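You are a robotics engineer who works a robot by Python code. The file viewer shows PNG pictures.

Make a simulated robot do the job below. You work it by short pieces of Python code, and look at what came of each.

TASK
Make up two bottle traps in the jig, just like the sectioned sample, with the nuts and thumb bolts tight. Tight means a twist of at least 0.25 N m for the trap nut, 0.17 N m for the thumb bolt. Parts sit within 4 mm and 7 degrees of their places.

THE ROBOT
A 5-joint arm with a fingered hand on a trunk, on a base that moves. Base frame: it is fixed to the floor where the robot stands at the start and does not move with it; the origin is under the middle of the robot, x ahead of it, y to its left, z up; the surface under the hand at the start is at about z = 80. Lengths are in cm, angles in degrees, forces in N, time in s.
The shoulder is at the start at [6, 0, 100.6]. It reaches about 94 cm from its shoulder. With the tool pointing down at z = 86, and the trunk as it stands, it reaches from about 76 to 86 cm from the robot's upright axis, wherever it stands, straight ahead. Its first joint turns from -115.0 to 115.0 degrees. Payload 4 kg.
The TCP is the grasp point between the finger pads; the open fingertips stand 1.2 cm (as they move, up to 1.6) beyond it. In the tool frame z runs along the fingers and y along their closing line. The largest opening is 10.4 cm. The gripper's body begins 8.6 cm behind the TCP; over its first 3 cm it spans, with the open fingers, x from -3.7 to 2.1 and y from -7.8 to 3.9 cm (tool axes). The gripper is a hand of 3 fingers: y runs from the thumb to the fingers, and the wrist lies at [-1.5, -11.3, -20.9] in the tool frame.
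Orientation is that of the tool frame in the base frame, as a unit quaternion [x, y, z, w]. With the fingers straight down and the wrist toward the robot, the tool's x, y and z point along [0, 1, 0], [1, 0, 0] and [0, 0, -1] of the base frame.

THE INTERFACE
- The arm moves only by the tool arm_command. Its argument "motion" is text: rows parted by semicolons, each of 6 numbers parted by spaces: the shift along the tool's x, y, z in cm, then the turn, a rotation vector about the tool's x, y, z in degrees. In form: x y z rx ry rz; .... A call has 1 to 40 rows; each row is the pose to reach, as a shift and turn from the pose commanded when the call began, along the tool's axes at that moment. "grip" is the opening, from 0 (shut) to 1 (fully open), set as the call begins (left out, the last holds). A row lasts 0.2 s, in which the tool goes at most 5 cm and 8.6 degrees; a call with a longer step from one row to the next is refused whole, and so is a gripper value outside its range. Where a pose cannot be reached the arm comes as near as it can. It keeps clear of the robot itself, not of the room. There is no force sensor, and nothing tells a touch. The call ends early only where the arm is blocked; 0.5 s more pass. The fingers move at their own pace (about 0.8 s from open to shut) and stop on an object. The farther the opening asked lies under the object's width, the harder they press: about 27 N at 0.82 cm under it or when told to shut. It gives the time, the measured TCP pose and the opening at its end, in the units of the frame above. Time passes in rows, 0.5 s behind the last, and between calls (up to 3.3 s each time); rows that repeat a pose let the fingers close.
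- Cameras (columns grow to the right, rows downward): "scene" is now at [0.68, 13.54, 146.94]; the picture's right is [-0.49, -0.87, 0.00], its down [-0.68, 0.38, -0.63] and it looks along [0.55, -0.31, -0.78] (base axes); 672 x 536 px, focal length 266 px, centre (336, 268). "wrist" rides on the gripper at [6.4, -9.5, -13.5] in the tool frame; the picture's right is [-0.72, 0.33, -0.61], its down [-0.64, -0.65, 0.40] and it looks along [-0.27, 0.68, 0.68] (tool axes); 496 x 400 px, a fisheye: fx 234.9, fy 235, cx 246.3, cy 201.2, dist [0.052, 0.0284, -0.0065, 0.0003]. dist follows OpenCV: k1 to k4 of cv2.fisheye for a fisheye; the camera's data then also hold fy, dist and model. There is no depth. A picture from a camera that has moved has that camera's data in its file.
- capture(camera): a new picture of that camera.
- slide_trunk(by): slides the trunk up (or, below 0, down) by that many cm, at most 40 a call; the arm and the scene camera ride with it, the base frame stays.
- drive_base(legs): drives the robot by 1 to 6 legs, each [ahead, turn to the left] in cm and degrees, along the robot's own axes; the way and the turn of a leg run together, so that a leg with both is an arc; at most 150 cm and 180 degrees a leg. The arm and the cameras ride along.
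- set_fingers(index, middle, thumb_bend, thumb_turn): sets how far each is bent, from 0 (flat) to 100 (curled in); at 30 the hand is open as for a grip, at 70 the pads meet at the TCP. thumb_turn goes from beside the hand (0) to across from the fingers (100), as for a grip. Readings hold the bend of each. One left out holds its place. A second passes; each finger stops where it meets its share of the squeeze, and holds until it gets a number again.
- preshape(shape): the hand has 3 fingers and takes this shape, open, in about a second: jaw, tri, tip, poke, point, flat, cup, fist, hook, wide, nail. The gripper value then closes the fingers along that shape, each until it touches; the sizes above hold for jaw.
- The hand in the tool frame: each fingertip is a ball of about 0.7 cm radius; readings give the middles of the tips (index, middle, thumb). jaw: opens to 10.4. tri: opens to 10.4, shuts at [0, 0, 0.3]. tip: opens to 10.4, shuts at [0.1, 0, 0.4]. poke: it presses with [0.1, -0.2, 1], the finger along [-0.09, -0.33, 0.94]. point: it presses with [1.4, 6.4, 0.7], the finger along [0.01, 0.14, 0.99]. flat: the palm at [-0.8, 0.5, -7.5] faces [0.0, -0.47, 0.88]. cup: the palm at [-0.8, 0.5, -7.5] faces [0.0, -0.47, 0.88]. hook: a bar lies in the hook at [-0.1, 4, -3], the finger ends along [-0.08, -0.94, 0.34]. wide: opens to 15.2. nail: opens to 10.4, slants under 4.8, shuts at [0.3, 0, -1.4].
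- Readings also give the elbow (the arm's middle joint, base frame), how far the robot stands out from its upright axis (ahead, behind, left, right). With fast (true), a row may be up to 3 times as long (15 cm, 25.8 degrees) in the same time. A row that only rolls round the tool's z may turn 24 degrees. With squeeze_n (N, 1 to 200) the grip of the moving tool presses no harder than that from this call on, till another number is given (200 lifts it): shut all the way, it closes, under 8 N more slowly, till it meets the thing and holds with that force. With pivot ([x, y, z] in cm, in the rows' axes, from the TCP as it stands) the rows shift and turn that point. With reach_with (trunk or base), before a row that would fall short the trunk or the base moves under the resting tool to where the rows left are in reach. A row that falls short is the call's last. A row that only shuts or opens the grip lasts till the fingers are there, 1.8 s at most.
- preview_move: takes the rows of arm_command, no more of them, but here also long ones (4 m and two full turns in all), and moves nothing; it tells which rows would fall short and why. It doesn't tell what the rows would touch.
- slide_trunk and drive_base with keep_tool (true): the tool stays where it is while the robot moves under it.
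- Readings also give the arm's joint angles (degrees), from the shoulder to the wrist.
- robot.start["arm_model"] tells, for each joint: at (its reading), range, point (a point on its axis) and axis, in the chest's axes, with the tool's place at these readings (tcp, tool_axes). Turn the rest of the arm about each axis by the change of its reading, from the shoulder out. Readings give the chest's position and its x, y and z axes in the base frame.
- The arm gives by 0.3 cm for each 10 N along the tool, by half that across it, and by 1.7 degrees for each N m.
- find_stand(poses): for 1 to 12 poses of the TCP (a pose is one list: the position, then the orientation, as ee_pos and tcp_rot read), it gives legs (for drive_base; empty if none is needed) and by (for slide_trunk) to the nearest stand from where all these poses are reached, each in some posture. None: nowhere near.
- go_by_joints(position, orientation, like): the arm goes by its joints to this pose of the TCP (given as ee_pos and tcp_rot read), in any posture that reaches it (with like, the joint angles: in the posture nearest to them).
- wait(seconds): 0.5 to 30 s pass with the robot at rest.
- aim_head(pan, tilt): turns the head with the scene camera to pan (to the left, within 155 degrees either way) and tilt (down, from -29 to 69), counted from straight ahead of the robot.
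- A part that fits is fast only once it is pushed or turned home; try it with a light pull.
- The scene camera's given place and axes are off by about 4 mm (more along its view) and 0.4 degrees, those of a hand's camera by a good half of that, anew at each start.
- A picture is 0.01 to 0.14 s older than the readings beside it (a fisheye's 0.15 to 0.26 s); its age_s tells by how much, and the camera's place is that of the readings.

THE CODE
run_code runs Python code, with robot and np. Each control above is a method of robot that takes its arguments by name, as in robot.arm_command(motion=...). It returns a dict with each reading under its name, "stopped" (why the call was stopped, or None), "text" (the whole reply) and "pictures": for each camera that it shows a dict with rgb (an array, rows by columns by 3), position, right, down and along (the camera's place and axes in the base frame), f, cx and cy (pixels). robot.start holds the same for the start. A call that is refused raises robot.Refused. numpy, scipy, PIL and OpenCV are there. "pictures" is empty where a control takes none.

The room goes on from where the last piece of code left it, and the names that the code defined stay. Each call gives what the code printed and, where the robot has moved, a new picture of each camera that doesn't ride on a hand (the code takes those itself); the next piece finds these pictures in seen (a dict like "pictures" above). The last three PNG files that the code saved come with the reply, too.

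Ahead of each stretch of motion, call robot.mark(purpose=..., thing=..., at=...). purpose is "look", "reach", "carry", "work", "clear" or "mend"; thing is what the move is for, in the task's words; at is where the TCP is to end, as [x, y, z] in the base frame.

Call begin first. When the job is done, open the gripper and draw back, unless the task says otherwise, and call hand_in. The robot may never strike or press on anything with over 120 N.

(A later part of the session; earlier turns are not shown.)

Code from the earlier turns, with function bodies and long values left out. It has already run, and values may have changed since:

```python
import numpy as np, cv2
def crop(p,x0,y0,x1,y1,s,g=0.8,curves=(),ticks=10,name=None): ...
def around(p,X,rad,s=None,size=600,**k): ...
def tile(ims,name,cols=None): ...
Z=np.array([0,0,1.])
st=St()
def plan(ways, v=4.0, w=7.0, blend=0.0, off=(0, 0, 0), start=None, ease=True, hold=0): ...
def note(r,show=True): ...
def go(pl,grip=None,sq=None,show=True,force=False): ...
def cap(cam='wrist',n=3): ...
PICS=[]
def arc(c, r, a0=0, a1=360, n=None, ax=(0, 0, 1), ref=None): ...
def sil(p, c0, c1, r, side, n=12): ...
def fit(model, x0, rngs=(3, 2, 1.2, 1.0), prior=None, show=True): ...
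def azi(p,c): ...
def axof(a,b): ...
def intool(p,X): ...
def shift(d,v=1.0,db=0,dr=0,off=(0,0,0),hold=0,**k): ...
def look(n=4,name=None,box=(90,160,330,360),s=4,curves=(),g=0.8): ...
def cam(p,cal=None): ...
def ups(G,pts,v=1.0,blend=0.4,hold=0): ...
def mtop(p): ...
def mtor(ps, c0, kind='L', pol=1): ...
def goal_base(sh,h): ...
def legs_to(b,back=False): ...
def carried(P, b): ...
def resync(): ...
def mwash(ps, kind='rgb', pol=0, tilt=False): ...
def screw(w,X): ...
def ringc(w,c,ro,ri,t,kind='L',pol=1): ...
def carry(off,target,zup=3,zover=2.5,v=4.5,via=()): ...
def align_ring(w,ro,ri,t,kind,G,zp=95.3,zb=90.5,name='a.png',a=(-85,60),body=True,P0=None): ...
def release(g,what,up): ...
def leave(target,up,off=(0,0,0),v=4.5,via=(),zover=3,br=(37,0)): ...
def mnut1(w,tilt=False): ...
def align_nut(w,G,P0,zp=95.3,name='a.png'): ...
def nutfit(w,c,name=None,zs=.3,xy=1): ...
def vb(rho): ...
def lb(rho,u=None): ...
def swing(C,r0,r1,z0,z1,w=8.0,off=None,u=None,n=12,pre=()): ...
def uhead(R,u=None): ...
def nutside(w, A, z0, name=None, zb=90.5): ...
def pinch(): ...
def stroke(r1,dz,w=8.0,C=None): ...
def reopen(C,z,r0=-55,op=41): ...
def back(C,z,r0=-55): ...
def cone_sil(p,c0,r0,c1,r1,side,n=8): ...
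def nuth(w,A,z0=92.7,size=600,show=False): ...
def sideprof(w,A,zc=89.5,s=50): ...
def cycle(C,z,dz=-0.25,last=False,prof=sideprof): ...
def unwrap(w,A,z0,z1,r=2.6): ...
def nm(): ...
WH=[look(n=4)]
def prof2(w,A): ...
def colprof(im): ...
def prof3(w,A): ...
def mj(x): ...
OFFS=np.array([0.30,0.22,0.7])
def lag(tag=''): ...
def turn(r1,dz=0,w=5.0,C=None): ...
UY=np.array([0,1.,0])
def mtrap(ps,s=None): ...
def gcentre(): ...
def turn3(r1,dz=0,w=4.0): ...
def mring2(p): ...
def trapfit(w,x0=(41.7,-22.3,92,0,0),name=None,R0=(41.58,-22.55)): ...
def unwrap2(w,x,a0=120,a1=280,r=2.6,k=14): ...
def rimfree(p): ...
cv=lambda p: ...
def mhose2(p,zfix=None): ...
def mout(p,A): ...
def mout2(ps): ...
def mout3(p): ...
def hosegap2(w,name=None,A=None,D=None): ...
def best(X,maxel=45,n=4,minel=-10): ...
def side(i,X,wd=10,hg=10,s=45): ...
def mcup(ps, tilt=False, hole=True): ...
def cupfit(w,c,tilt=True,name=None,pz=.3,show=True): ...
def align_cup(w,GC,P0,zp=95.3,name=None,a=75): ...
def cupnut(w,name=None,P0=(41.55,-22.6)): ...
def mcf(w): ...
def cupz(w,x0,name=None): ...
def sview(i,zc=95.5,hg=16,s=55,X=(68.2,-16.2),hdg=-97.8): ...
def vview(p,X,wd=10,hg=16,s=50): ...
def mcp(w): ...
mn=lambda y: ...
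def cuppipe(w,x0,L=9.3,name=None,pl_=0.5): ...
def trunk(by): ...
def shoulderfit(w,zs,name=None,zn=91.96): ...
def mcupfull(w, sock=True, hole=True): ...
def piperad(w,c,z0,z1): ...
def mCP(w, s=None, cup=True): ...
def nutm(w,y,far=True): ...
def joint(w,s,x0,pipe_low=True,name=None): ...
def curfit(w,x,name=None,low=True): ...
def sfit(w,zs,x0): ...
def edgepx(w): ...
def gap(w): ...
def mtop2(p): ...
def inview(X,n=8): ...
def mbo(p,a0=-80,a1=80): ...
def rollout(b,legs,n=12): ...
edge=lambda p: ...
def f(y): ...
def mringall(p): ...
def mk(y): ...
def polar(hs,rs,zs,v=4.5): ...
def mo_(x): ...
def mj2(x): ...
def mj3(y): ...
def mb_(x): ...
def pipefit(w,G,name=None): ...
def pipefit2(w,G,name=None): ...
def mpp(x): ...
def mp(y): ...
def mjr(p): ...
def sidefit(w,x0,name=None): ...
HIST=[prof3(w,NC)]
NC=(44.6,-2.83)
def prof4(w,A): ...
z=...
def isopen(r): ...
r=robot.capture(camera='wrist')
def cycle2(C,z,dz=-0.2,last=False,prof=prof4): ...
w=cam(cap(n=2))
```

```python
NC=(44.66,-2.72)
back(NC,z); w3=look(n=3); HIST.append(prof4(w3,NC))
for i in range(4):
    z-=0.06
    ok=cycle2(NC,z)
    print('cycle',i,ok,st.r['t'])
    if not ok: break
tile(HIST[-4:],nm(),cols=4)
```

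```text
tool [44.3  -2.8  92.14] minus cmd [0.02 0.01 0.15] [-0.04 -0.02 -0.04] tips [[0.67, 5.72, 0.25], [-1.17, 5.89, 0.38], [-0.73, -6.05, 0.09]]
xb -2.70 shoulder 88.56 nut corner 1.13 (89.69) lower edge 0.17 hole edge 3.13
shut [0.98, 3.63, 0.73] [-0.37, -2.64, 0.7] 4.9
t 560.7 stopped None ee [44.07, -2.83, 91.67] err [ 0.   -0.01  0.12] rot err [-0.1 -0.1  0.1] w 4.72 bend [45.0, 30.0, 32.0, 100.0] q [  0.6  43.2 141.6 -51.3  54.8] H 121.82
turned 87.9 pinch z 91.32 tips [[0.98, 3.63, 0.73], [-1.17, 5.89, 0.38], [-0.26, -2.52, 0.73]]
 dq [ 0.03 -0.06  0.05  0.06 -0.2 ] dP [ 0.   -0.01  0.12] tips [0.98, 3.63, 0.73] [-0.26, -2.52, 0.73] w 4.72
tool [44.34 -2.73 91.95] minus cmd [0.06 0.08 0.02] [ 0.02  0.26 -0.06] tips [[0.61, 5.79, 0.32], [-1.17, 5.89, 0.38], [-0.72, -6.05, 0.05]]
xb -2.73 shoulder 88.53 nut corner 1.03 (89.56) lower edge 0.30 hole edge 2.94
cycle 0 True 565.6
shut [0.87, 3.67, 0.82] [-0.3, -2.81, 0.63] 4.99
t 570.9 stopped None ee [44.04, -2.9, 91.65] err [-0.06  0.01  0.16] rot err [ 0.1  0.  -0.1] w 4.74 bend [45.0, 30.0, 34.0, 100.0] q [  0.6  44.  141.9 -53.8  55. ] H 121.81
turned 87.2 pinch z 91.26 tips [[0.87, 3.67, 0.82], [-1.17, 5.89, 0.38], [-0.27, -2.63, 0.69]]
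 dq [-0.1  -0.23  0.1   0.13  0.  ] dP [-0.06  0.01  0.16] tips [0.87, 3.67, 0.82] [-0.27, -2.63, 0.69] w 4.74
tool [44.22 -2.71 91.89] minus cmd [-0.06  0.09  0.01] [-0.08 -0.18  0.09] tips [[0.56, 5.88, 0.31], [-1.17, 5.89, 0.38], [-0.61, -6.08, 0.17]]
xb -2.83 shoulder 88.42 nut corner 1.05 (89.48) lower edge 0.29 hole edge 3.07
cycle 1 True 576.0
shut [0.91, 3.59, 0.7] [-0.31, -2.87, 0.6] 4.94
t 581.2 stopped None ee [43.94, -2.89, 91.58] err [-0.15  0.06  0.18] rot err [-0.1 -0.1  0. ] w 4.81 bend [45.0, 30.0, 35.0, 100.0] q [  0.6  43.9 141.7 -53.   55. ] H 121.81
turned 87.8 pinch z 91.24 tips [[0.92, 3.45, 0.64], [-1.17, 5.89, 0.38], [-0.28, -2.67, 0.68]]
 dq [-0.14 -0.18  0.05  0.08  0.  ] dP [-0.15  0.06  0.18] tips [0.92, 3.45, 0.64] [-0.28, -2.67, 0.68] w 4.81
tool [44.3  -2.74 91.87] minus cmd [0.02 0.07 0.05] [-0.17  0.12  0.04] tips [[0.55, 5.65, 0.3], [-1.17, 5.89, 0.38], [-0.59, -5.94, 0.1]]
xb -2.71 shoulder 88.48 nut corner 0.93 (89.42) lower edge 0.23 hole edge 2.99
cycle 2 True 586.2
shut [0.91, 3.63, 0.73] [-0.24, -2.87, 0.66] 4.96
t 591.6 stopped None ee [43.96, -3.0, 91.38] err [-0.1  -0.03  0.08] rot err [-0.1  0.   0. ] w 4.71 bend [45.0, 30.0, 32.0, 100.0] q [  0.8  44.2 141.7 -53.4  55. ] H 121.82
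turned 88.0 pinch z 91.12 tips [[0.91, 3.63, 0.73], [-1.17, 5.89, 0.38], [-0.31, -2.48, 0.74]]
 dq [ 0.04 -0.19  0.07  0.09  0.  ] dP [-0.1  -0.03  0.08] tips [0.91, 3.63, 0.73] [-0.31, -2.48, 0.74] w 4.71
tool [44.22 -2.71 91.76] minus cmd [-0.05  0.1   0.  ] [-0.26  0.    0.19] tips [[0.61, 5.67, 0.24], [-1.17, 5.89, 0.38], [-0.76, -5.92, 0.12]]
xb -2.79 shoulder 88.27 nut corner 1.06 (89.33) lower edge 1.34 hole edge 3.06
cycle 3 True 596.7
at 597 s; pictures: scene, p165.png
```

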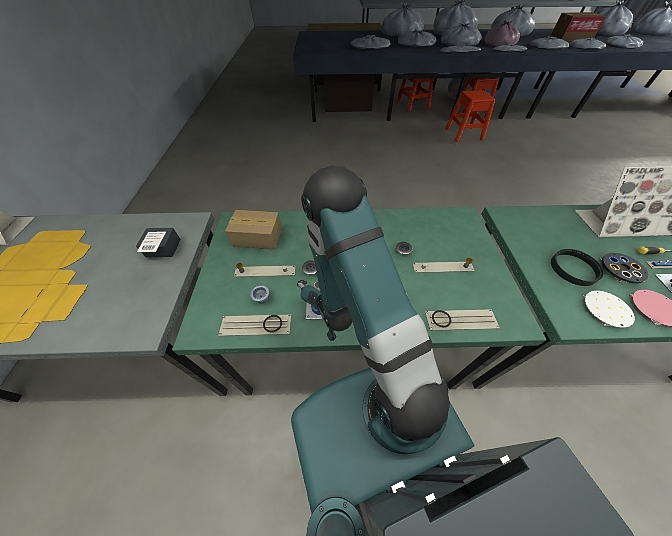

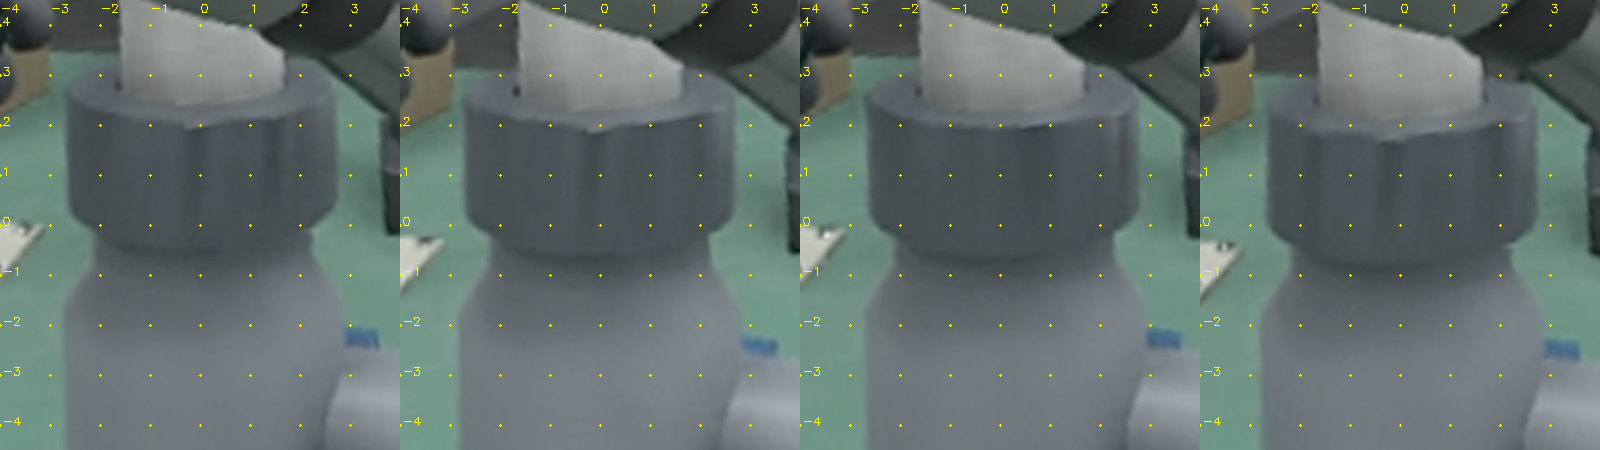

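```python
for i in range(3):
    z-=0.06
    ok=cycle2(NC,z)
    print('cycle',i,ok,st.r['t'])
    if not ok: break
tile(HIST[-4:],nm(),cols=4)
```

```text
shut [0.96, 3.7, 0.69] [-0.31, -2.68, 0.62] 4.88
t 602.1 stopped None ee [44.04, -2.69, 91.41] err [0.02 0.07 0.14] rot err [0.  0.1 0.1] w 4.75 bend [45.0, 30.0, 35.0, 100.0] q [  0.4  43.8 141.5 -52.2  54.9] H 121.81
turned 87.6 pinch z 91.11 tips [[0.96, 3.7, 0.69], [-1.17, 5.89, 0.38], [-0.43, -2.43, 0.68]]
 dq [-0.07 -0.34  0.    0.47 -0.1 ] dP [0.02 0.07 0.14] tips [0.96, 3.7, 0.69] [-0.43, -2.43, 0.68] w 4.75
tool [44.18 -2.71 91.75] minus cmd [-0.1   0.1   0.06] [ 0.03  0.23 -0.04] tips [[0.67, 5.77, 0.32], [-1.17, 5.89, 0.38], [-0.69, -6.01, 0.06]]
xb -2.76 shoulder nan nut corner nan (nan) lower edge nan hole edge nan
cycle 0 True 607.1
shut [0.91, 3.62, 0.78] [-0.38, -2.91, 0.54] 4.93
t 612.5 stopped None ee [44.11, -2.91, 91.39] err [-0.01  0.05  0.13] rot err [ 0.  -0.2  0.1] w 4.71 bend [45.0, 30.0, 33.0, 100.0] q [  0.7  44.5 141.6 -54.   55. ] H 121.81
turned 87.0 pinch z 91.07 tips [[1.02, 3.51, 0.76], [-1.17, 5.89, 0.38], [-0.25, -2.56, 0.62]]
 dq [-0.06 -0.13  0.05 -0.06  0.  ] dP [-0.01  0.05  0.13] tips [1.02, 3.51, 0.76] [-0.25, -2.56, 0.62] w 4.71
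tool [44.23 -2.77 91.79] minus cmd [-0.05  0.04  0.15] [-0.02  0.16 -0.06] tips [[0.65, 5.8, 0.21], [-1.17, 5.89, 0.38], [-0.74, -5.98, 0.09]]
xb -2.81 shoulder 88.45 nut corner 0.91 (89.36) lower edge 0.88 hole edge 2.86
cycle 1 True 617.6
shut [0.77, 3.41, 0.84] [-0.29, -2.87, 0.58] 4.9
t 623.0 stopped None ee [44.22, -2.81, 91.51] err [0.03 0.3  0.29] rot err [ 0.1 -0.4  0.3] w 4.64 bend [45.0, 30.0, 33.0, 100.0] q [  0.6  44.9 141.6 -55.3  55. ] H 121.82
turned 87.1 pinch z 90.99 tips [[1.11, 3.39, 0.76], [-1.17, 5.89, 0.38], [-0.3, -2.56, 0.66]]
 dq [-0.37 -0.31 -0.01 -0.01  0.  ] dP [0.03 0.3  0.29] tips [1.11, 3.39, 0.76] [-0.3, -2.56, 0.66] w 4.64
tool [44.25 -2.83 91.64] minus cmd [-0.03 -0.02  0.06] [-0.07  0.13 -0.06] tips [[0.61, 5.83, 0.25], [-1.17, 5.89, 0.38], [-0.69, -6.0, 0.12]]
xb -2.37 shoulder 88.88 nut corner 0.67 (89.55) lower edge 0.97 hole edge 2.45
cycle 2 True 628.0
at 628 s; pictures: scene, p166.png
```

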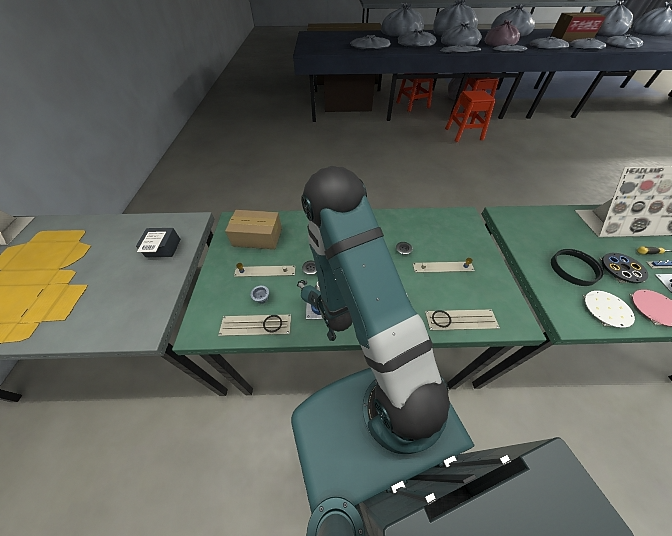

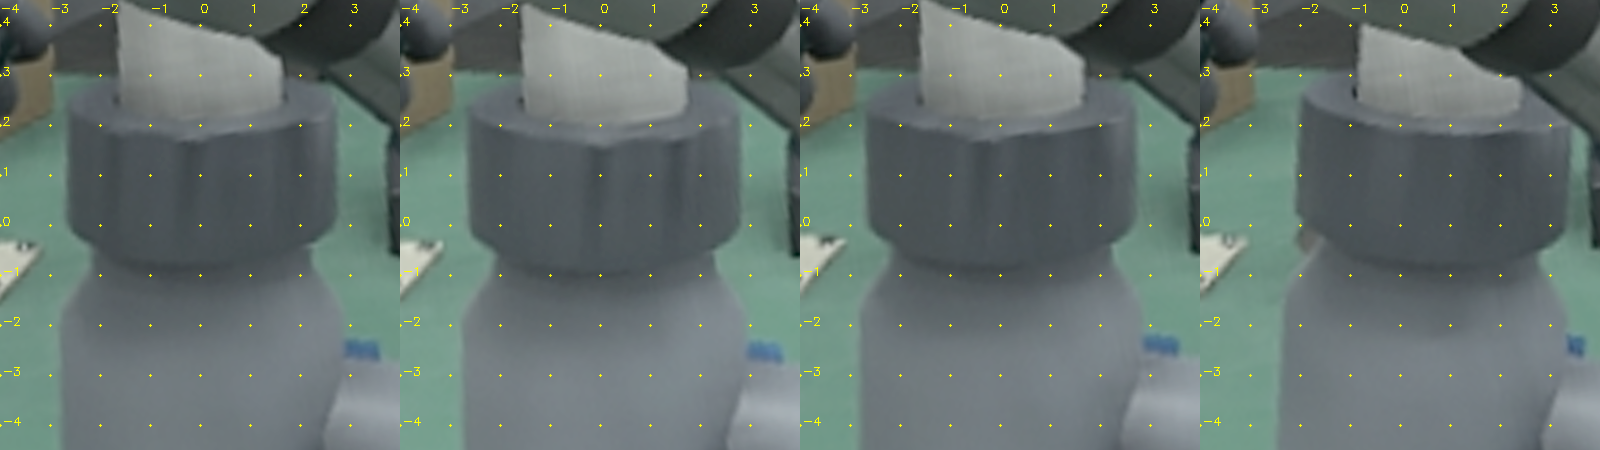

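```python
r=robot.set_fingers(index=70,thumb_bend=70); note(r,False); print('shut',r['fingertips'][0],r['fingertips'][2],r['gripper_width'])
off,u=pinch(); print(st.P+st.R@off); lag()
w=look(n=2); HIST.append(prof4(w,NC))
turn(-35,dz=-0.08,C=NC); print(st.r['fingertips'])
w=look(n=2,name=nm(),box=(100,150,330,380),s=3)
```

```text
shut [0.9, 3.72, 0.83] [-0.27, -2.7, 0.71] 4.9
[44.848 -2.491 90.853]
 dq [ 0.12 -0.23  0.07  0.33  0.1 ] dP [-0.11 -0.12 -0.02] tips [0.9, 3.72, 0.83] [-0.27, -2.7, 0.71] w 4.9
tool [44.25 -2.88 91.65] minus cmd [-0.03 -0.07  0.07] [-0.04  0.17 -0.15] tips [[0.9, 3.72, 0.83], [-1.17, 5.89, 0.38], [-0.27, -2.7, 0.71]]
xb -2.84 shoulder 88.50 nut corner 0.85 (89.35) lower edge 0.21 hole edge 2.95
rho -35 dq [-0.12 -0.14  0.05 -0.02 -0.1 ] dP [-0.11  0.13 -0.03] tips [0.94, 3.5, 0.81] [-0.67, -2.59, 0.55] w 4.7
[[0.94, 3.5, 0.81], [-1.17, 5.89, 0.38], [-0.67, -2.59, 0.55]]
tool [44.17 -2.95 91.57] minus cmd [-0.04  0.13  0.01] [-0.08 -0.16  0.2 ] tips [[0.94, 3.5, 0.81], [-1.17, 5.89, 0.38], [-0.67, -2.59, 0.55]]
at 632 s; pictures: scene, p167.png
```

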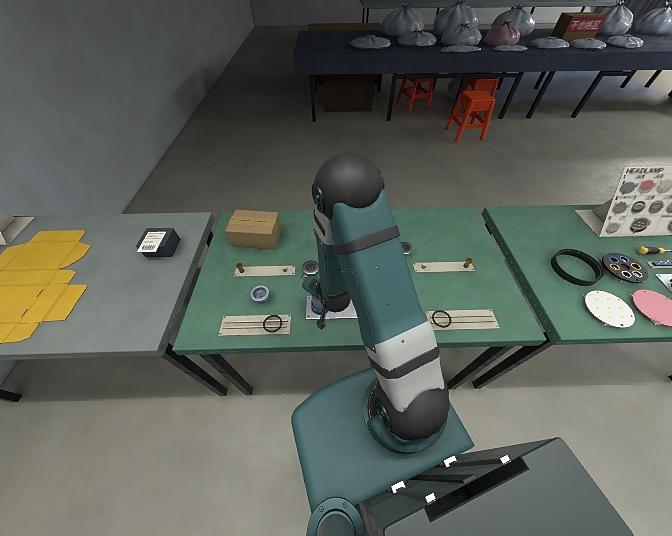

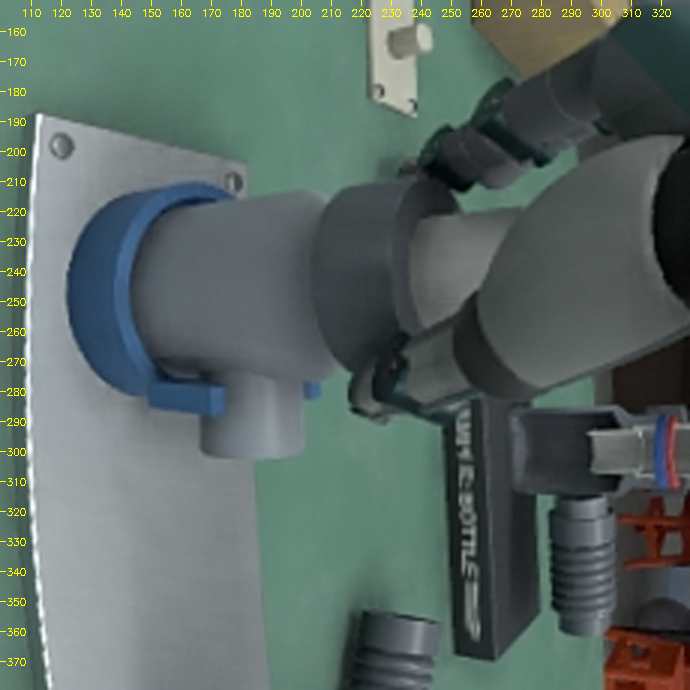

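```python
wA=w
turn(-5,dz=-0.03,C=NC); print(st.r['fingertips'])
w=look(n=2,name=nm(),box=(100,150,330,380),s=3)
xt=trapfit(w,(44.65,-2.8,92.0,0,0),R0=(44.55,-2.85))
```

```text
rho -5 dq [-0.19 -0.2   0.14 -0.18 -0.1 ] dP [-0.24  0.05  0.06] tips [0.95, 3.4, 0.79] [-0.47, -2.38, 0.59] w 4.46
[[0.95, 3.4, 0.79], [-1.17, 5.89, 0.38], [-0.47, -2.38, 0.59]]
tool [44.09 -2.84 91.65] minus cmd [-0.14  0.11  0.09] [-0.07 -0.17  0.24] tips [[0.95, 3.4, 0.79], [-1.17, 5.89, 0.38], [-0.47, -2.38, 0.59]]
fit [44.163 -3.023 92.578  0.55  -9.172] sd [0.068 0.012 0.079 0.174 0.494] n 51 med 0.19 per curve [(5, 21), (0, 18), (10, 23), (12, 12), (8, 12), (11, 12), (0, 12), (0, 12)]
fit [44.542 -2.722  3.089  3.63 ] sd [0.011 0.009 0.011 0.01 ] n 54 med 0.11 per curve [(22, 22), (8, 9), (20, 20)]
top [44.16 -3.02 92.58] axis [-0.159 -0.01   0.987] at ring [45.55 -2.94 83.99] ring [44.54 -2.72  3.09  3.63] in tool [-0.226  0.19   0.229]
at 634 s; pictures: scene, p168.png
```

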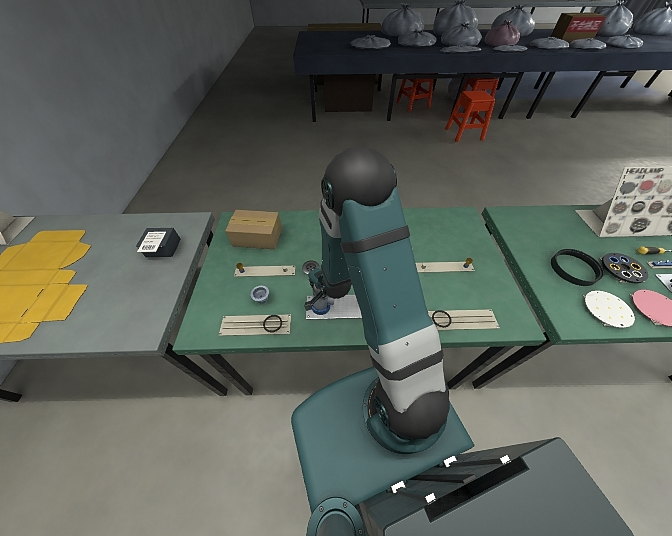

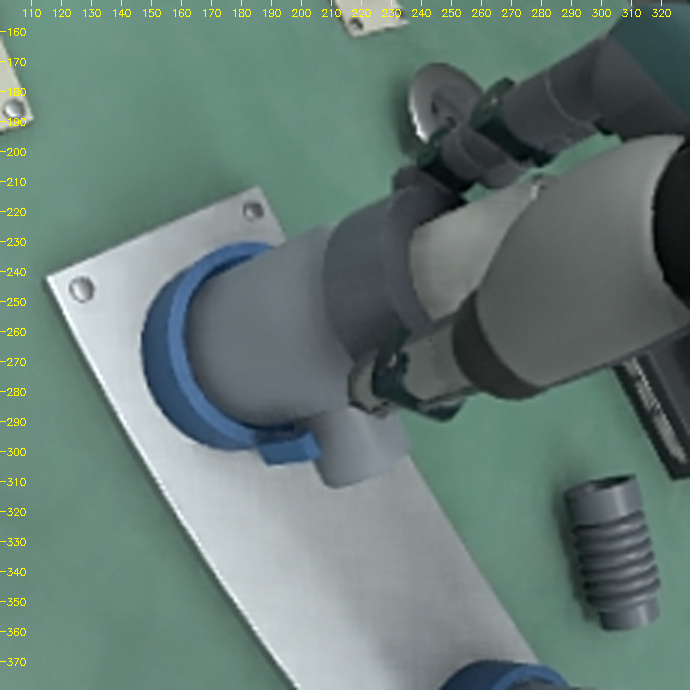

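```python
r=robot.set_fingers(index=30,thumb_bend=28); note(r,False); print(r['fingertips'])
r=robot.preshape(shape='jaw'); note(r,False); print(r['fingertips'])
OG=np.array([-0.2,0.0,0.42]); NC=(44.68,-2.8)
c=st.P+st.R@OG
go(swing(NC,st.rho,-18,c[2],90.95,off=OG,u=UY,w=6,n=3),grip=0.75)
w=look(n=3,name=nm(),box=(100,150,330,380),s=3)
def trapfit2(w,x0,name=None,zs=.02):
    def m(x):
        c=np.array(x[:3]); v=axof(x[3],x[4])[:,2]; p=w; az=azi(p,c)
        return [(p,arc(c,1.62,az+120,az+230,ax=v),'L',-1),(p,arc(c,2.603,az+130,az+230,ax=v),'L',-1),(p,arc(c-v*2.33,2.603,az+110,az+235,ax=v),'L',1),(p,sil(p,c-v*.3,c-v*2,2.603,1),'rgb',0),(p,arc(c,2.603,az+45,az+105,ax=v),'rgb',0),
                (p,sil(p,c-v*3.8,c-v*8,2.78,1),'rgb',0),(p,sil(p,c+v*.9,c+v*2.8,1.555,1),'rgb',0),(p,arc(c-v*8.66,2.78,az+150,az+210,ax=v,n=3),'br',1)][:-1]
    x=fit(m,list(x0),prior=[1,1,zs,3,3],rngs=(5,3,2,1.2,1)); v=axof(x[3],x[4])[:,2]
    xr=fit(mjr(w),[44.55,-2.85],prior=[1,1],rngs=(5,3,2,1.2,1))
    print('top',x[:3].round(2),'axis',v.round(3),'at ring',(x[:3]-v*8.7).round(2),'ring',xr.round(2),'in tool',intool(w,x[:3]-v*1.1))
    if name: around(w,x[:3]-Z*4,7.5,size=900,name=name,curves=[k[1][0] for k in m(x)+mjr(w)(xr)],g=0.7)
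    return x
xt=trapfit2(w,(44.65,-2.8,91.98,0,0),nm())
```

```text
[[0.62, 5.74, 0.32], [-1.17, 5.89, 0.38], [-0.76, -6.0, 0.06]]
[[0.59, 5.89, 0.31], [-1.17, 5.89, 0.38], [0.03, -5.9, 0.15]]
t 638.1 stopped None ee [44.5, -2.48, 91.44] err [-0.05  0.08  0.12] rot err [ 0.1  0.1 -0.1] w 7.88 bend [39.0, 40.0, 40.0, 99.0] q [ -4.2  36.9 134.4 -29.6 -18. ] H 121.81
tool [44.56 -2.46 91.37] minus cmd [0.01 0.09 0.05] [-0.04  0.07  0.07] tips [[0.54, 4.7, 0.42], [-1.04, 4.6, 0.43], [0.07, -4.67, 0.25]]
fit [44.809 -3.023 91.976  0.452 -6.611] sd [0.017 0.007 0.017 0.13  0.46 ] n 53 med 0.17 per curve [(12, 18), (0, 16), (9, 20), (12, 12), (4, 10), (11, 12), (0, 12)]
fit [44.798 -2.833] sd [0.004 0.006] n 43 med 0.1 per curve [(20, 20), (21, 21)]
top [44.81 -3.02 91.98] axis [-0.115 -0.008  0.993] at ring [45.81 -2.95 83.33] ring [44.8  -2.83] in tool [-0.558  0.069  0.605]
at 638 s; pictures: scene, p169.png, p170.png
```

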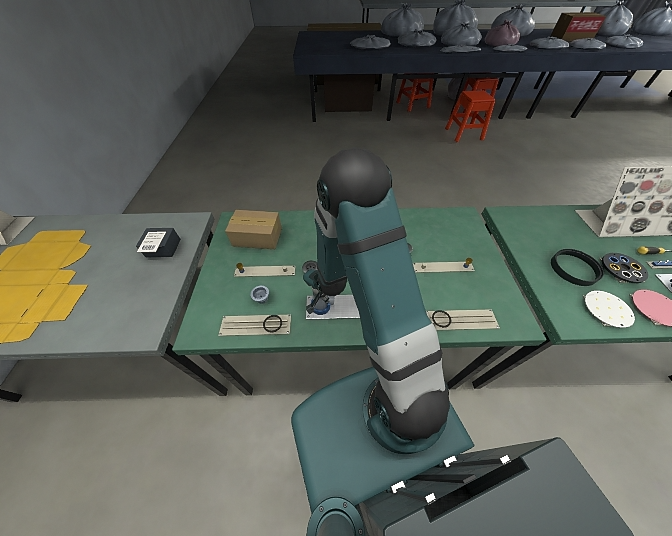

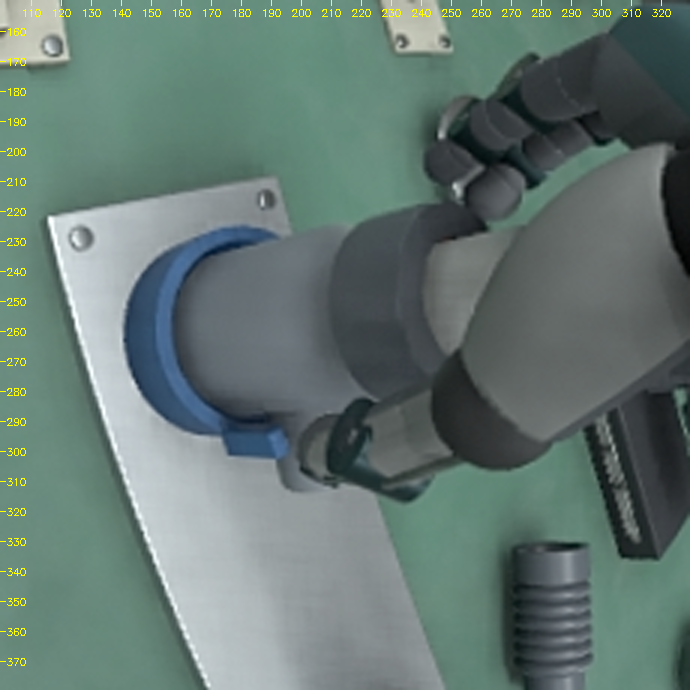

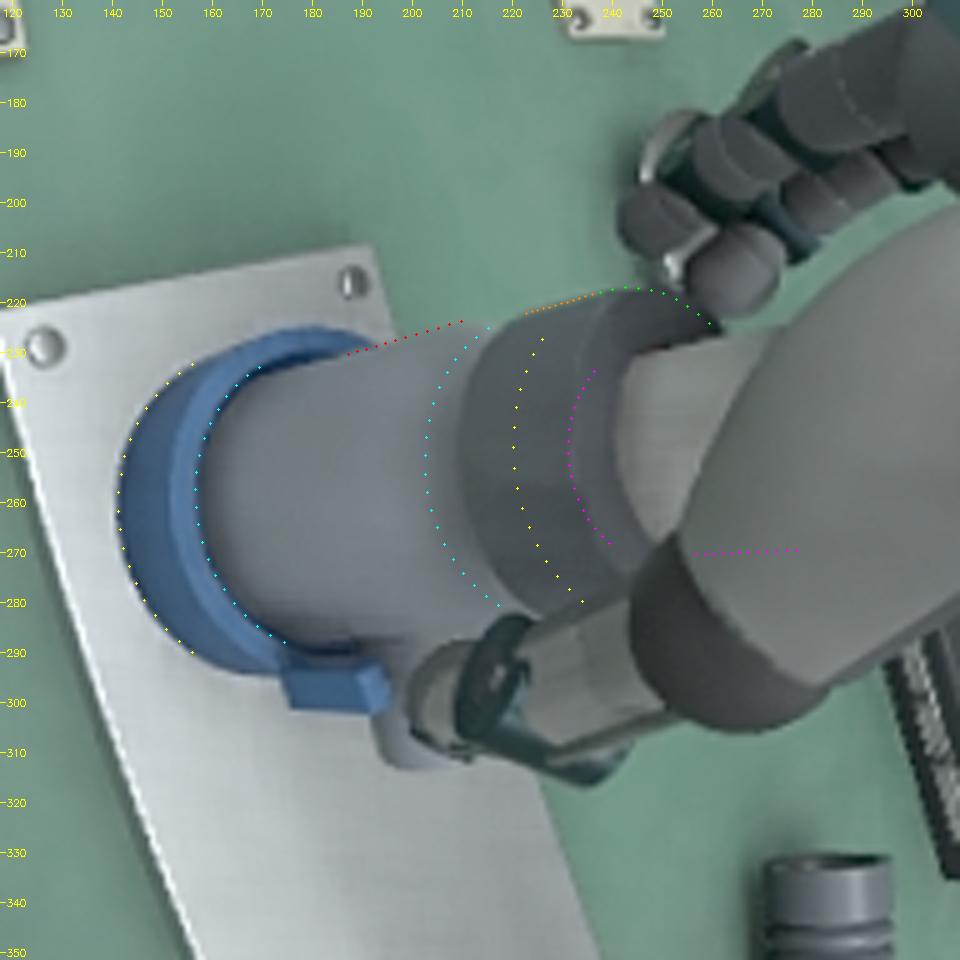

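```python
for x0 in ((45.6,-3.0,92.1,0,4),(44.9,-2.9,92.7,0,0)):
    xt=trapfit2(w,x0,None,zs=1)
xt=trapfit2(w,xt,nm(),zs=1)
s=cam(cap('scene',n=4)); around(s,[44.6,-3,88],10,size=800,name=nm())
```

```text
fit [45.439 -3.145 92.045  2.113  3.594] sd [0.044 0.012 0.046 0.152 0.296] n 78 med 0.19 per curve [(15, 18), (8, 16), (18, 20), (12, 12), (8, 10), (12, 12), (0, 12)]
fit [44.798 -2.833] sd [0.004 0.006] n 43 med 0.1 per curve [(20, 20), (21, 21)]
top [45.44 -3.14 92.04] axis [ 0.063 -0.037  0.997] at ring [44.89 -2.82 83.37] ring [44.8  -2.83] in tool [-0.853  0.406  0.597]
fit [45.433 -3.141 92.053  2.074  3.573] sd [0.054 0.014 0.058 0.191 0.381] n 78 med 0.23 per curve [(15, 18), (8, 16), (18, 20), (12, 12), (8, 10), (12, 12), (0, 12)]
fit [44.798 -2.833] sd [0.004 0.006] n 43 med 0.1 per curve [(20, 20), (21, 21)]
top [45.43 -3.14 92.05] axis [ 0.062 -0.036  0.997] at ring [44.89 -2.83 83.38] ring [44.8  -2.83] in tool [-0.849  0.403  0.588]
fit [45.433 -3.144 92.052  2.134  3.646] sd [0.049 0.014 0.052 0.186 0.336] n 77 med 0.22 per curve [(15, 18), (7, 16), (18, 20), (12, 12), (8, 10), (12, 12), (0, 12)]
fit [44.798 -2.833] sd [0.004 0.006] n 43 med 0.1 per curve [(20, 20), (21, 21)]
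top [45.43 -3.14 92.05] axis [ 0.064 -0.037  0.997] at ring [44.88 -2.82 83.38] ring [44.8  -2.83] in tool [-0.849  0.4    0.588]
at 638 s; pictures: p171.png, p172.png
```

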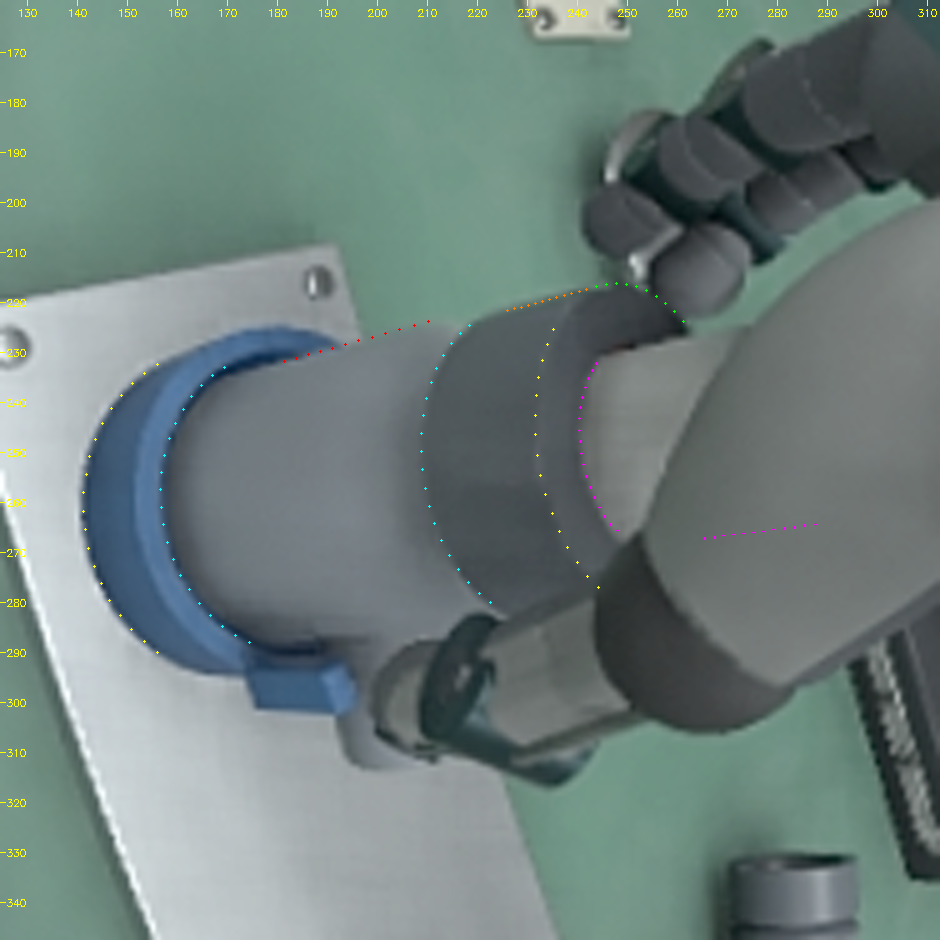

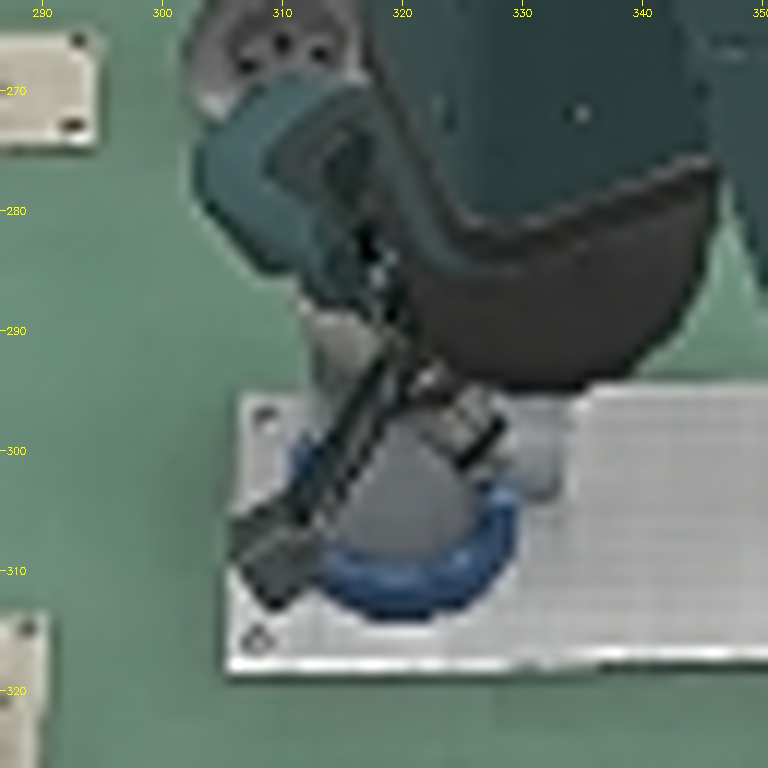

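```python
d=st.R@np.array([-0.62,0.2,0.1]); print(d)
go(shift(d,v=0.8),show=False)
go(shift((0,0,0)),grip=0.0,sq=35); lag(); print(st.r['fingertips'],gcentre())
OG,rr=gcentre(); print(st.P+st.R@OG)
w=look(n=3); xt=trapfit2(w,(45.3,-3.1,92.05,2,3.5),nm(),zs=.05)
```

```text
[ 0.476 -0.455  0.021]
t 640.7 stopped None ee [45.07, -2.94, 91.25] err [ 0.05  0.07 -0.09] rot err [-0.2  0.   0.1] w 4.65 bend [53.0, 52.0, 51.0, 100.0] q [ -3.5  37.3 133.7 -29.3 -18.1] H 121.81
 dq [-0.09  0.18 -0.2   0.11 -0.1 ] dP [ 0.05  0.07 -0.09] tips [0.59, 3.04, 0.42] [0.11, -3.12, 0.23] w 4.65
[[0.59, 3.04, 0.42], [-1.07, 3.03, 0.41], [0.11, -3.12, 0.23]] (array([-0.222,  0.005,  0.353]), np.float64(3.1421133596930737))
[45.161 -3.263 91.04 ]
tool [45.04 -2.97 91.23] minus cmd [ 0.02  0.04 -0.12] [-0.18  0.07  0.11] tips [[0.59, 3.04, 0.42], [-1.07, 3.03, 0.41], [0.11, -3.12, 0.23]]
fit [45.22  -3.268 92.053  2.428  3.009] sd [0.041 0.011 0.043 0.159 0.468] n 73 med 0.22 per curve [(16, 18), (5, 16), (15, 20), (11, 12), (9, 10), (12, 12), (0, 12)]
fit [44.622 -2.902] sd [0.004 0.005] n 43 med 0.1 per curve [(20, 20), (21, 21)]
top [45.22 -3.27 92.05] axis [ 0.052 -0.042  0.998] at ring [44.76 -2.9  83.37] ring [44.62 -2.9 ] in tool [-0.222 -0.009  0.322]
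at 641 s; pictures: scene, p173.png
```

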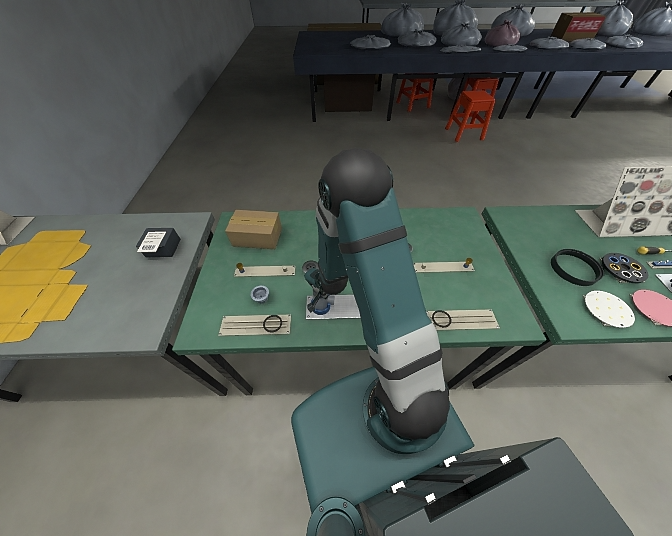

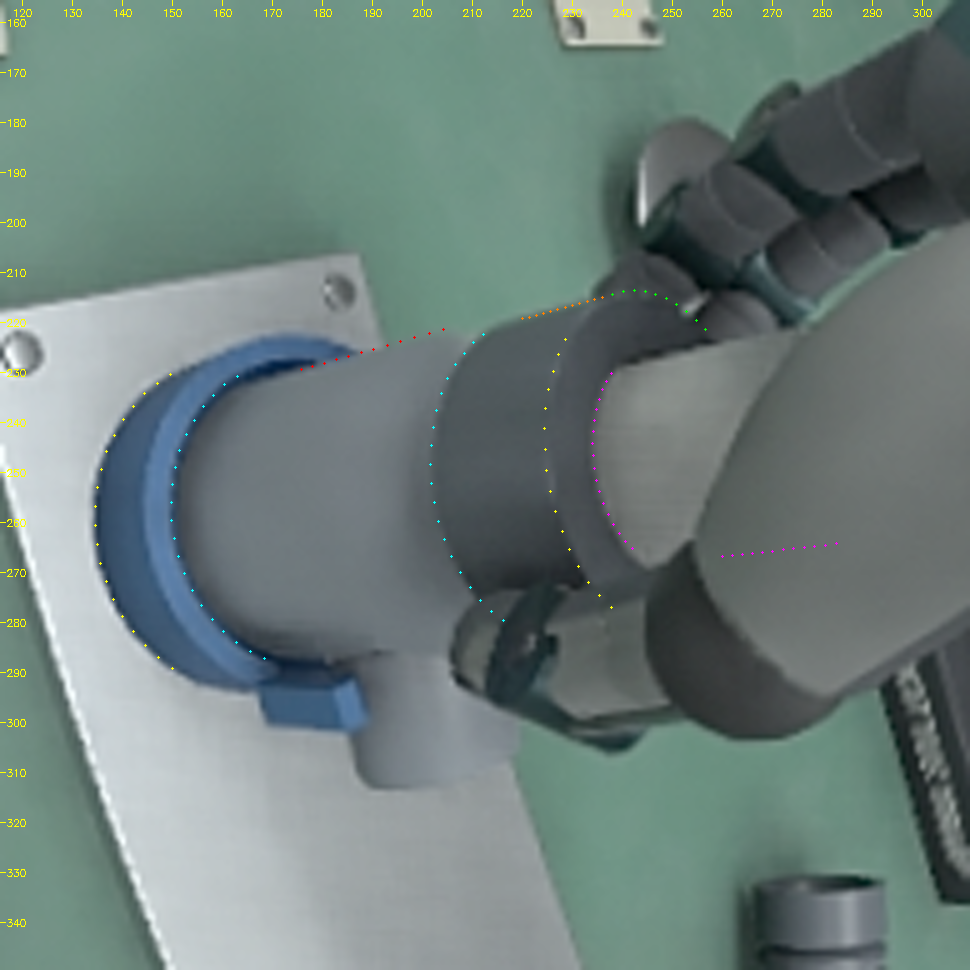

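```python
NC=(44.72,-2.87)
w0=w
c=st.P+st.R@OG
go(plan([(NC[0],NC[1],c[2]-0.2,lb(-15,UY),-15)],off=OG,v=0.5,w=3),show=False); lag('upright'); print(st.r['fingertips'])
turn3(-5,dz=-0.1)
w=look(n=2); xt=trapfit2(w,(44.8,-2.9,91.97,0,0),None,zs=.05); w1=w
turn3(5,dz=-0.03)
w=look(n=2); xt=trapfit2(w,(44.8,-2.9,91.97,0,0),nm(),zs=.05); w2=w
```

```text
upright dq [-0.12  0.03 -0.06 -0.22 -0.1 ] dP [ 0.04  0.14 -0.06] tips [0.7, 2.8, 0.31] [-0.21, -3.03, 0.33] w 4.07
[[0.7, 2.8, 0.31], [-1.07, 3.03, 0.41], [-0.21, -3.03, 0.33]]
rho -5 dq [-0.31 -0.07  0.04 -0.47 -0.4 ] dP [0.14 0.24 0.07] tips [0.7, 2.8, 0.31] [-0.22, -3.09, 0.29] w 4.05
[[0.7, 2.8, 0.31], [-1.02, 2.97, 0.28], [-0.22, -3.09, 0.29]]
tool [44.76 -2.36 91.17] minus cmd [0.11 0.28 0.09] [-0.14 -0.47  0.67] tips [[0.7, 2.8, 0.31], [-1.02, 2.97, 0.28], [-0.22, -3.09, 0.29]]
fit [45.034 -2.758 91.991 -0.238  0.841] sd [0.044 0.012 0.053 0.177 0.595] n 75 med 0.21 per curve [(17, 18), (6, 16), (14, 20), (12, 12), (10, 10), (11, 12), (0, 12)]
fit [44.681 -2.801] sd [0.01  0.013] n 43 med 0.2 per curve [(20, 20), (21, 21)]
top [45.03 -2.76 91.99] axis [0.015 0.004 1.   ] at ring [44.91 -2.79 83.29] ring [44.68 -2.8 ] in tool [-0.445  0.124  0.306]
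rho 5 dq [ 0.04  0.01 -0.02 -0.19 -0.3 ] dP [-0.06 -0.    0.01] tips [0.55, 2.8, 0.4] [0.17, -3.15, 0.27] w 3.98
[[0.55, 2.8, 0.4], [-1.25, 2.94, 0.25], [0.17, -3.15, 0.27]]
tool [44.72 -2.65 91.06] minus cmd [ 0.04  0.02 -0.02] [-0.16 -0.22  0.29] tips [[0.55, 2.8, 0.4], [-1.25, 2.94, 0.25], [0.17, -3.15, 0.27]]
fit [44.436 -2.693 92.373  0.22  -1.708] sd [0.06  0.013 0.086 0.135 0.396] n 68 med 0.18 per curve [(16, 18), (4, 16), (12, 20), (12, 12), (8, 10), (11, 12), (0, 12)]
fit [44.64  -2.727] sd [0.005 0.006] n 42 med 0.11 per curve [(19, 20), (21, 21)]
top [44.44 -2.69 92.37] axis [-0.03  -0.004  1.   ] at ring [44.7  -2.66 83.68] ring [44.64 -2.73] in tool [ 0.013 -0.258 -0.219]
at 644 s; pictures: scene, p174.png
```

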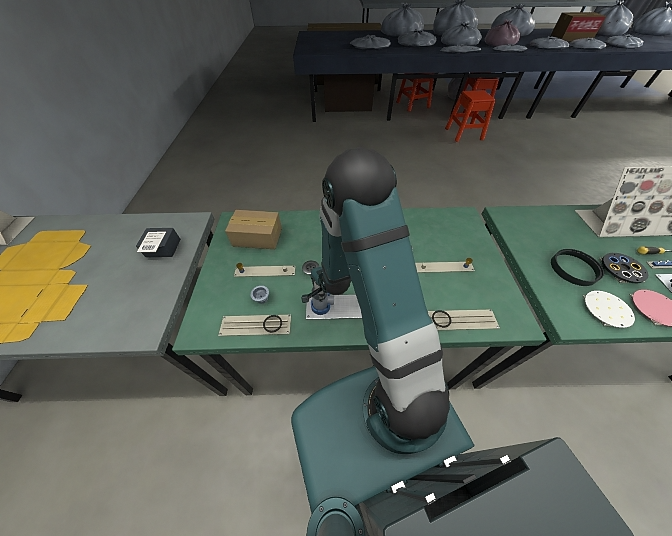

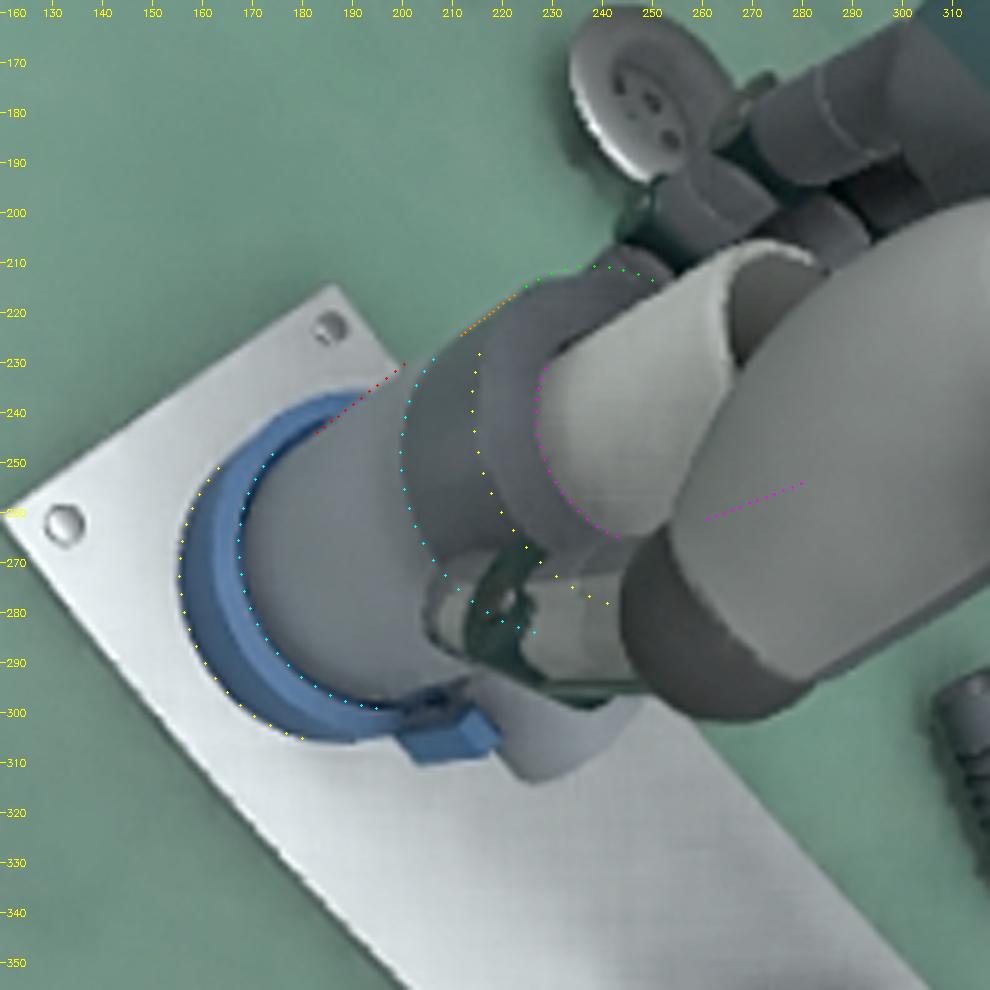

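```python
turn3(15,dz=-0.05)
w=look(n=3); xt=trapfit2(w,(44.6,-2.8,91.97,0,0),None,zs=.05); w3=w
tile([crop(p,150,190,290,330,4,g=0.6) for p in (w0,w1,w2,w3)],nm(),cols=2)
```

```text
rho 15 dq [ 0.05 -0.15 -0.06  0.26 -0.3 ] dP [-0.03  0.14  0.1 ] tips [0.68, 2.94, 0.38] [-0.08, -3.08, 0.32] w 4.02
[[0.68, 2.94, 0.38], [-1.07, 3.0, 0.24], [-0.08, -3.08, 0.32]]
tool [44.7  -2.7  91.09] minus cmd [-0.02  0.01  0.05] [-0.18  0.03  0.2 ] tips [[0.68, 2.94, 0.38], [-1.07, 3.0, 0.24], [-0.08, -3.08, 0.32]]
fit [44.773 -3.016 91.971  1.777  0.529] sd [0.03  0.01  0.045 0.164 0.457] n 72 med 0.2 per curve [(17, 18), (7, 16), (11, 20), (12, 12), (9, 10), (11, 12), (0, 12)]
fit [44.564 -2.778] sd [0.005 0.006] n 43 med 0.11 per curve [(20, 20), (21, 21)]
top [44.77 -3.02 91.97] axis [ 0.009 -0.031  0.999] at ring [44.69 -2.75 83.28] ring [44.56 -2.78] in tool [-0.311  0.067  0.176]
at 646 s; pictures: scene, p175.png
```

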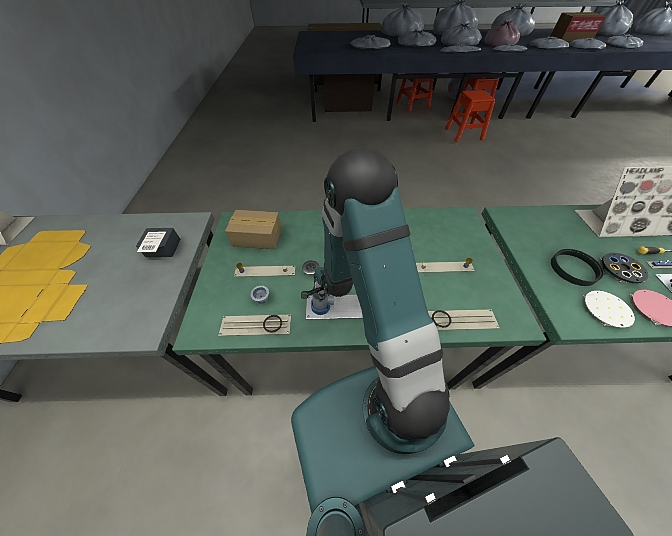

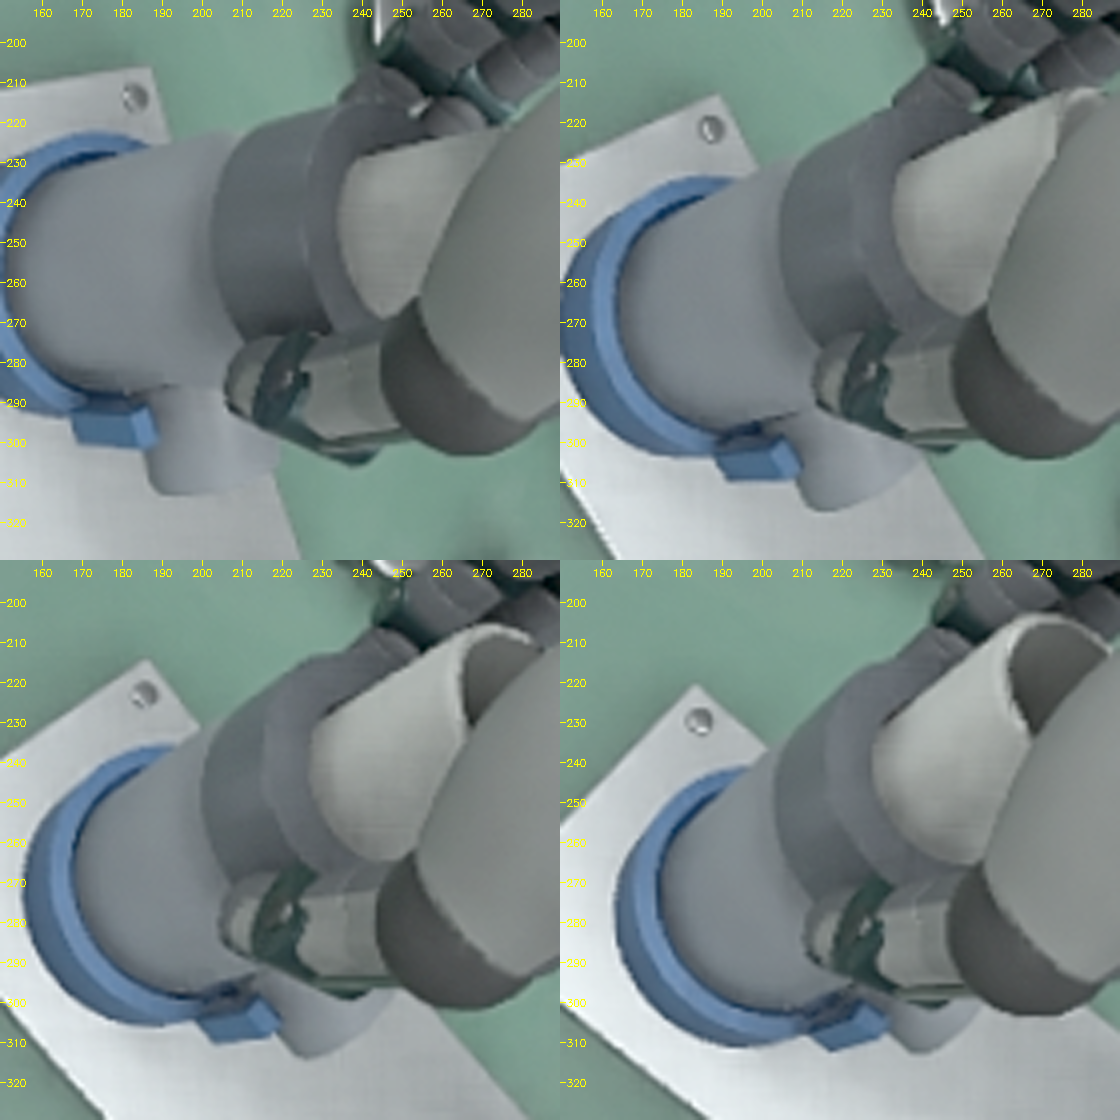

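```python
turn3(24,dz=0)
def regrip3(r0=-20,z=90.95):
    global OG
    go(shift((0,0,0)),grip=0.72,show=False); print('open',st.r['fingertips'])
    OG=np.array([-0.2,0.0,0.38]); c=st.P+st.R@OG
    go(swing(NC,st.rho,r0,c[2],z,off=OG,u=UY,w=8,n=5),show=False)
if (np.array(st.r['joint angles'])[6]-st.rho)>-0.7:
    regrip3()
    w=look(n=3); xt=trapfit2(w,(44.8,-2.9,91.97,0,0),nm(),zs=.05)
```

```text
rho 24 dq [-0.08 -0.2   0.01  0.2  -0.7 ] dP [-0.06  0.21  0.1 ] tips [0.68, 2.94, 0.38] [-0.08, -3.08, 0.32] w 3.99
[[0.68, 2.94, 0.38], [-1.03, 3.06, 0.31], [-0.08, -3.08, 0.32]]
open [[0.54, 4.35, 0.4], [-1.1, 4.47, 0.35], [-0.02, -4.62, 0.34]]
tool [44.56 -2.63 91.42] minus cmd [-0.02  0.    0.14] [ 0.01  0.12 -0.03] tips [[0.54, 4.35, 0.4], [-1.1, 4.47, 0.35], [-0.02, -4.62, 0.34]]
fit [44.59  -2.764 92.008 -0.019 -0.81 ] sd [0.051 0.011 0.055 0.154 0.409] n 86 med 0.22 per curve [(18, 18), (12, 16), (20, 20), (11, 12), (9, 10), (11, 12), (0, 12)]
fit [44.738 -2.861] sd [0.009 0.011] n 43 med 0.2 per curve [(20, 20), (21, 21)]
top [44.59 -2.76 92.01] axis [-0.014  0.     1.   ] at ring [44.71 -2.77 83.31] ring [44.74 -2.86] in tool [-0.029 -0.025  0.533]
at 650 s; pictures: scene, p176.png
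```

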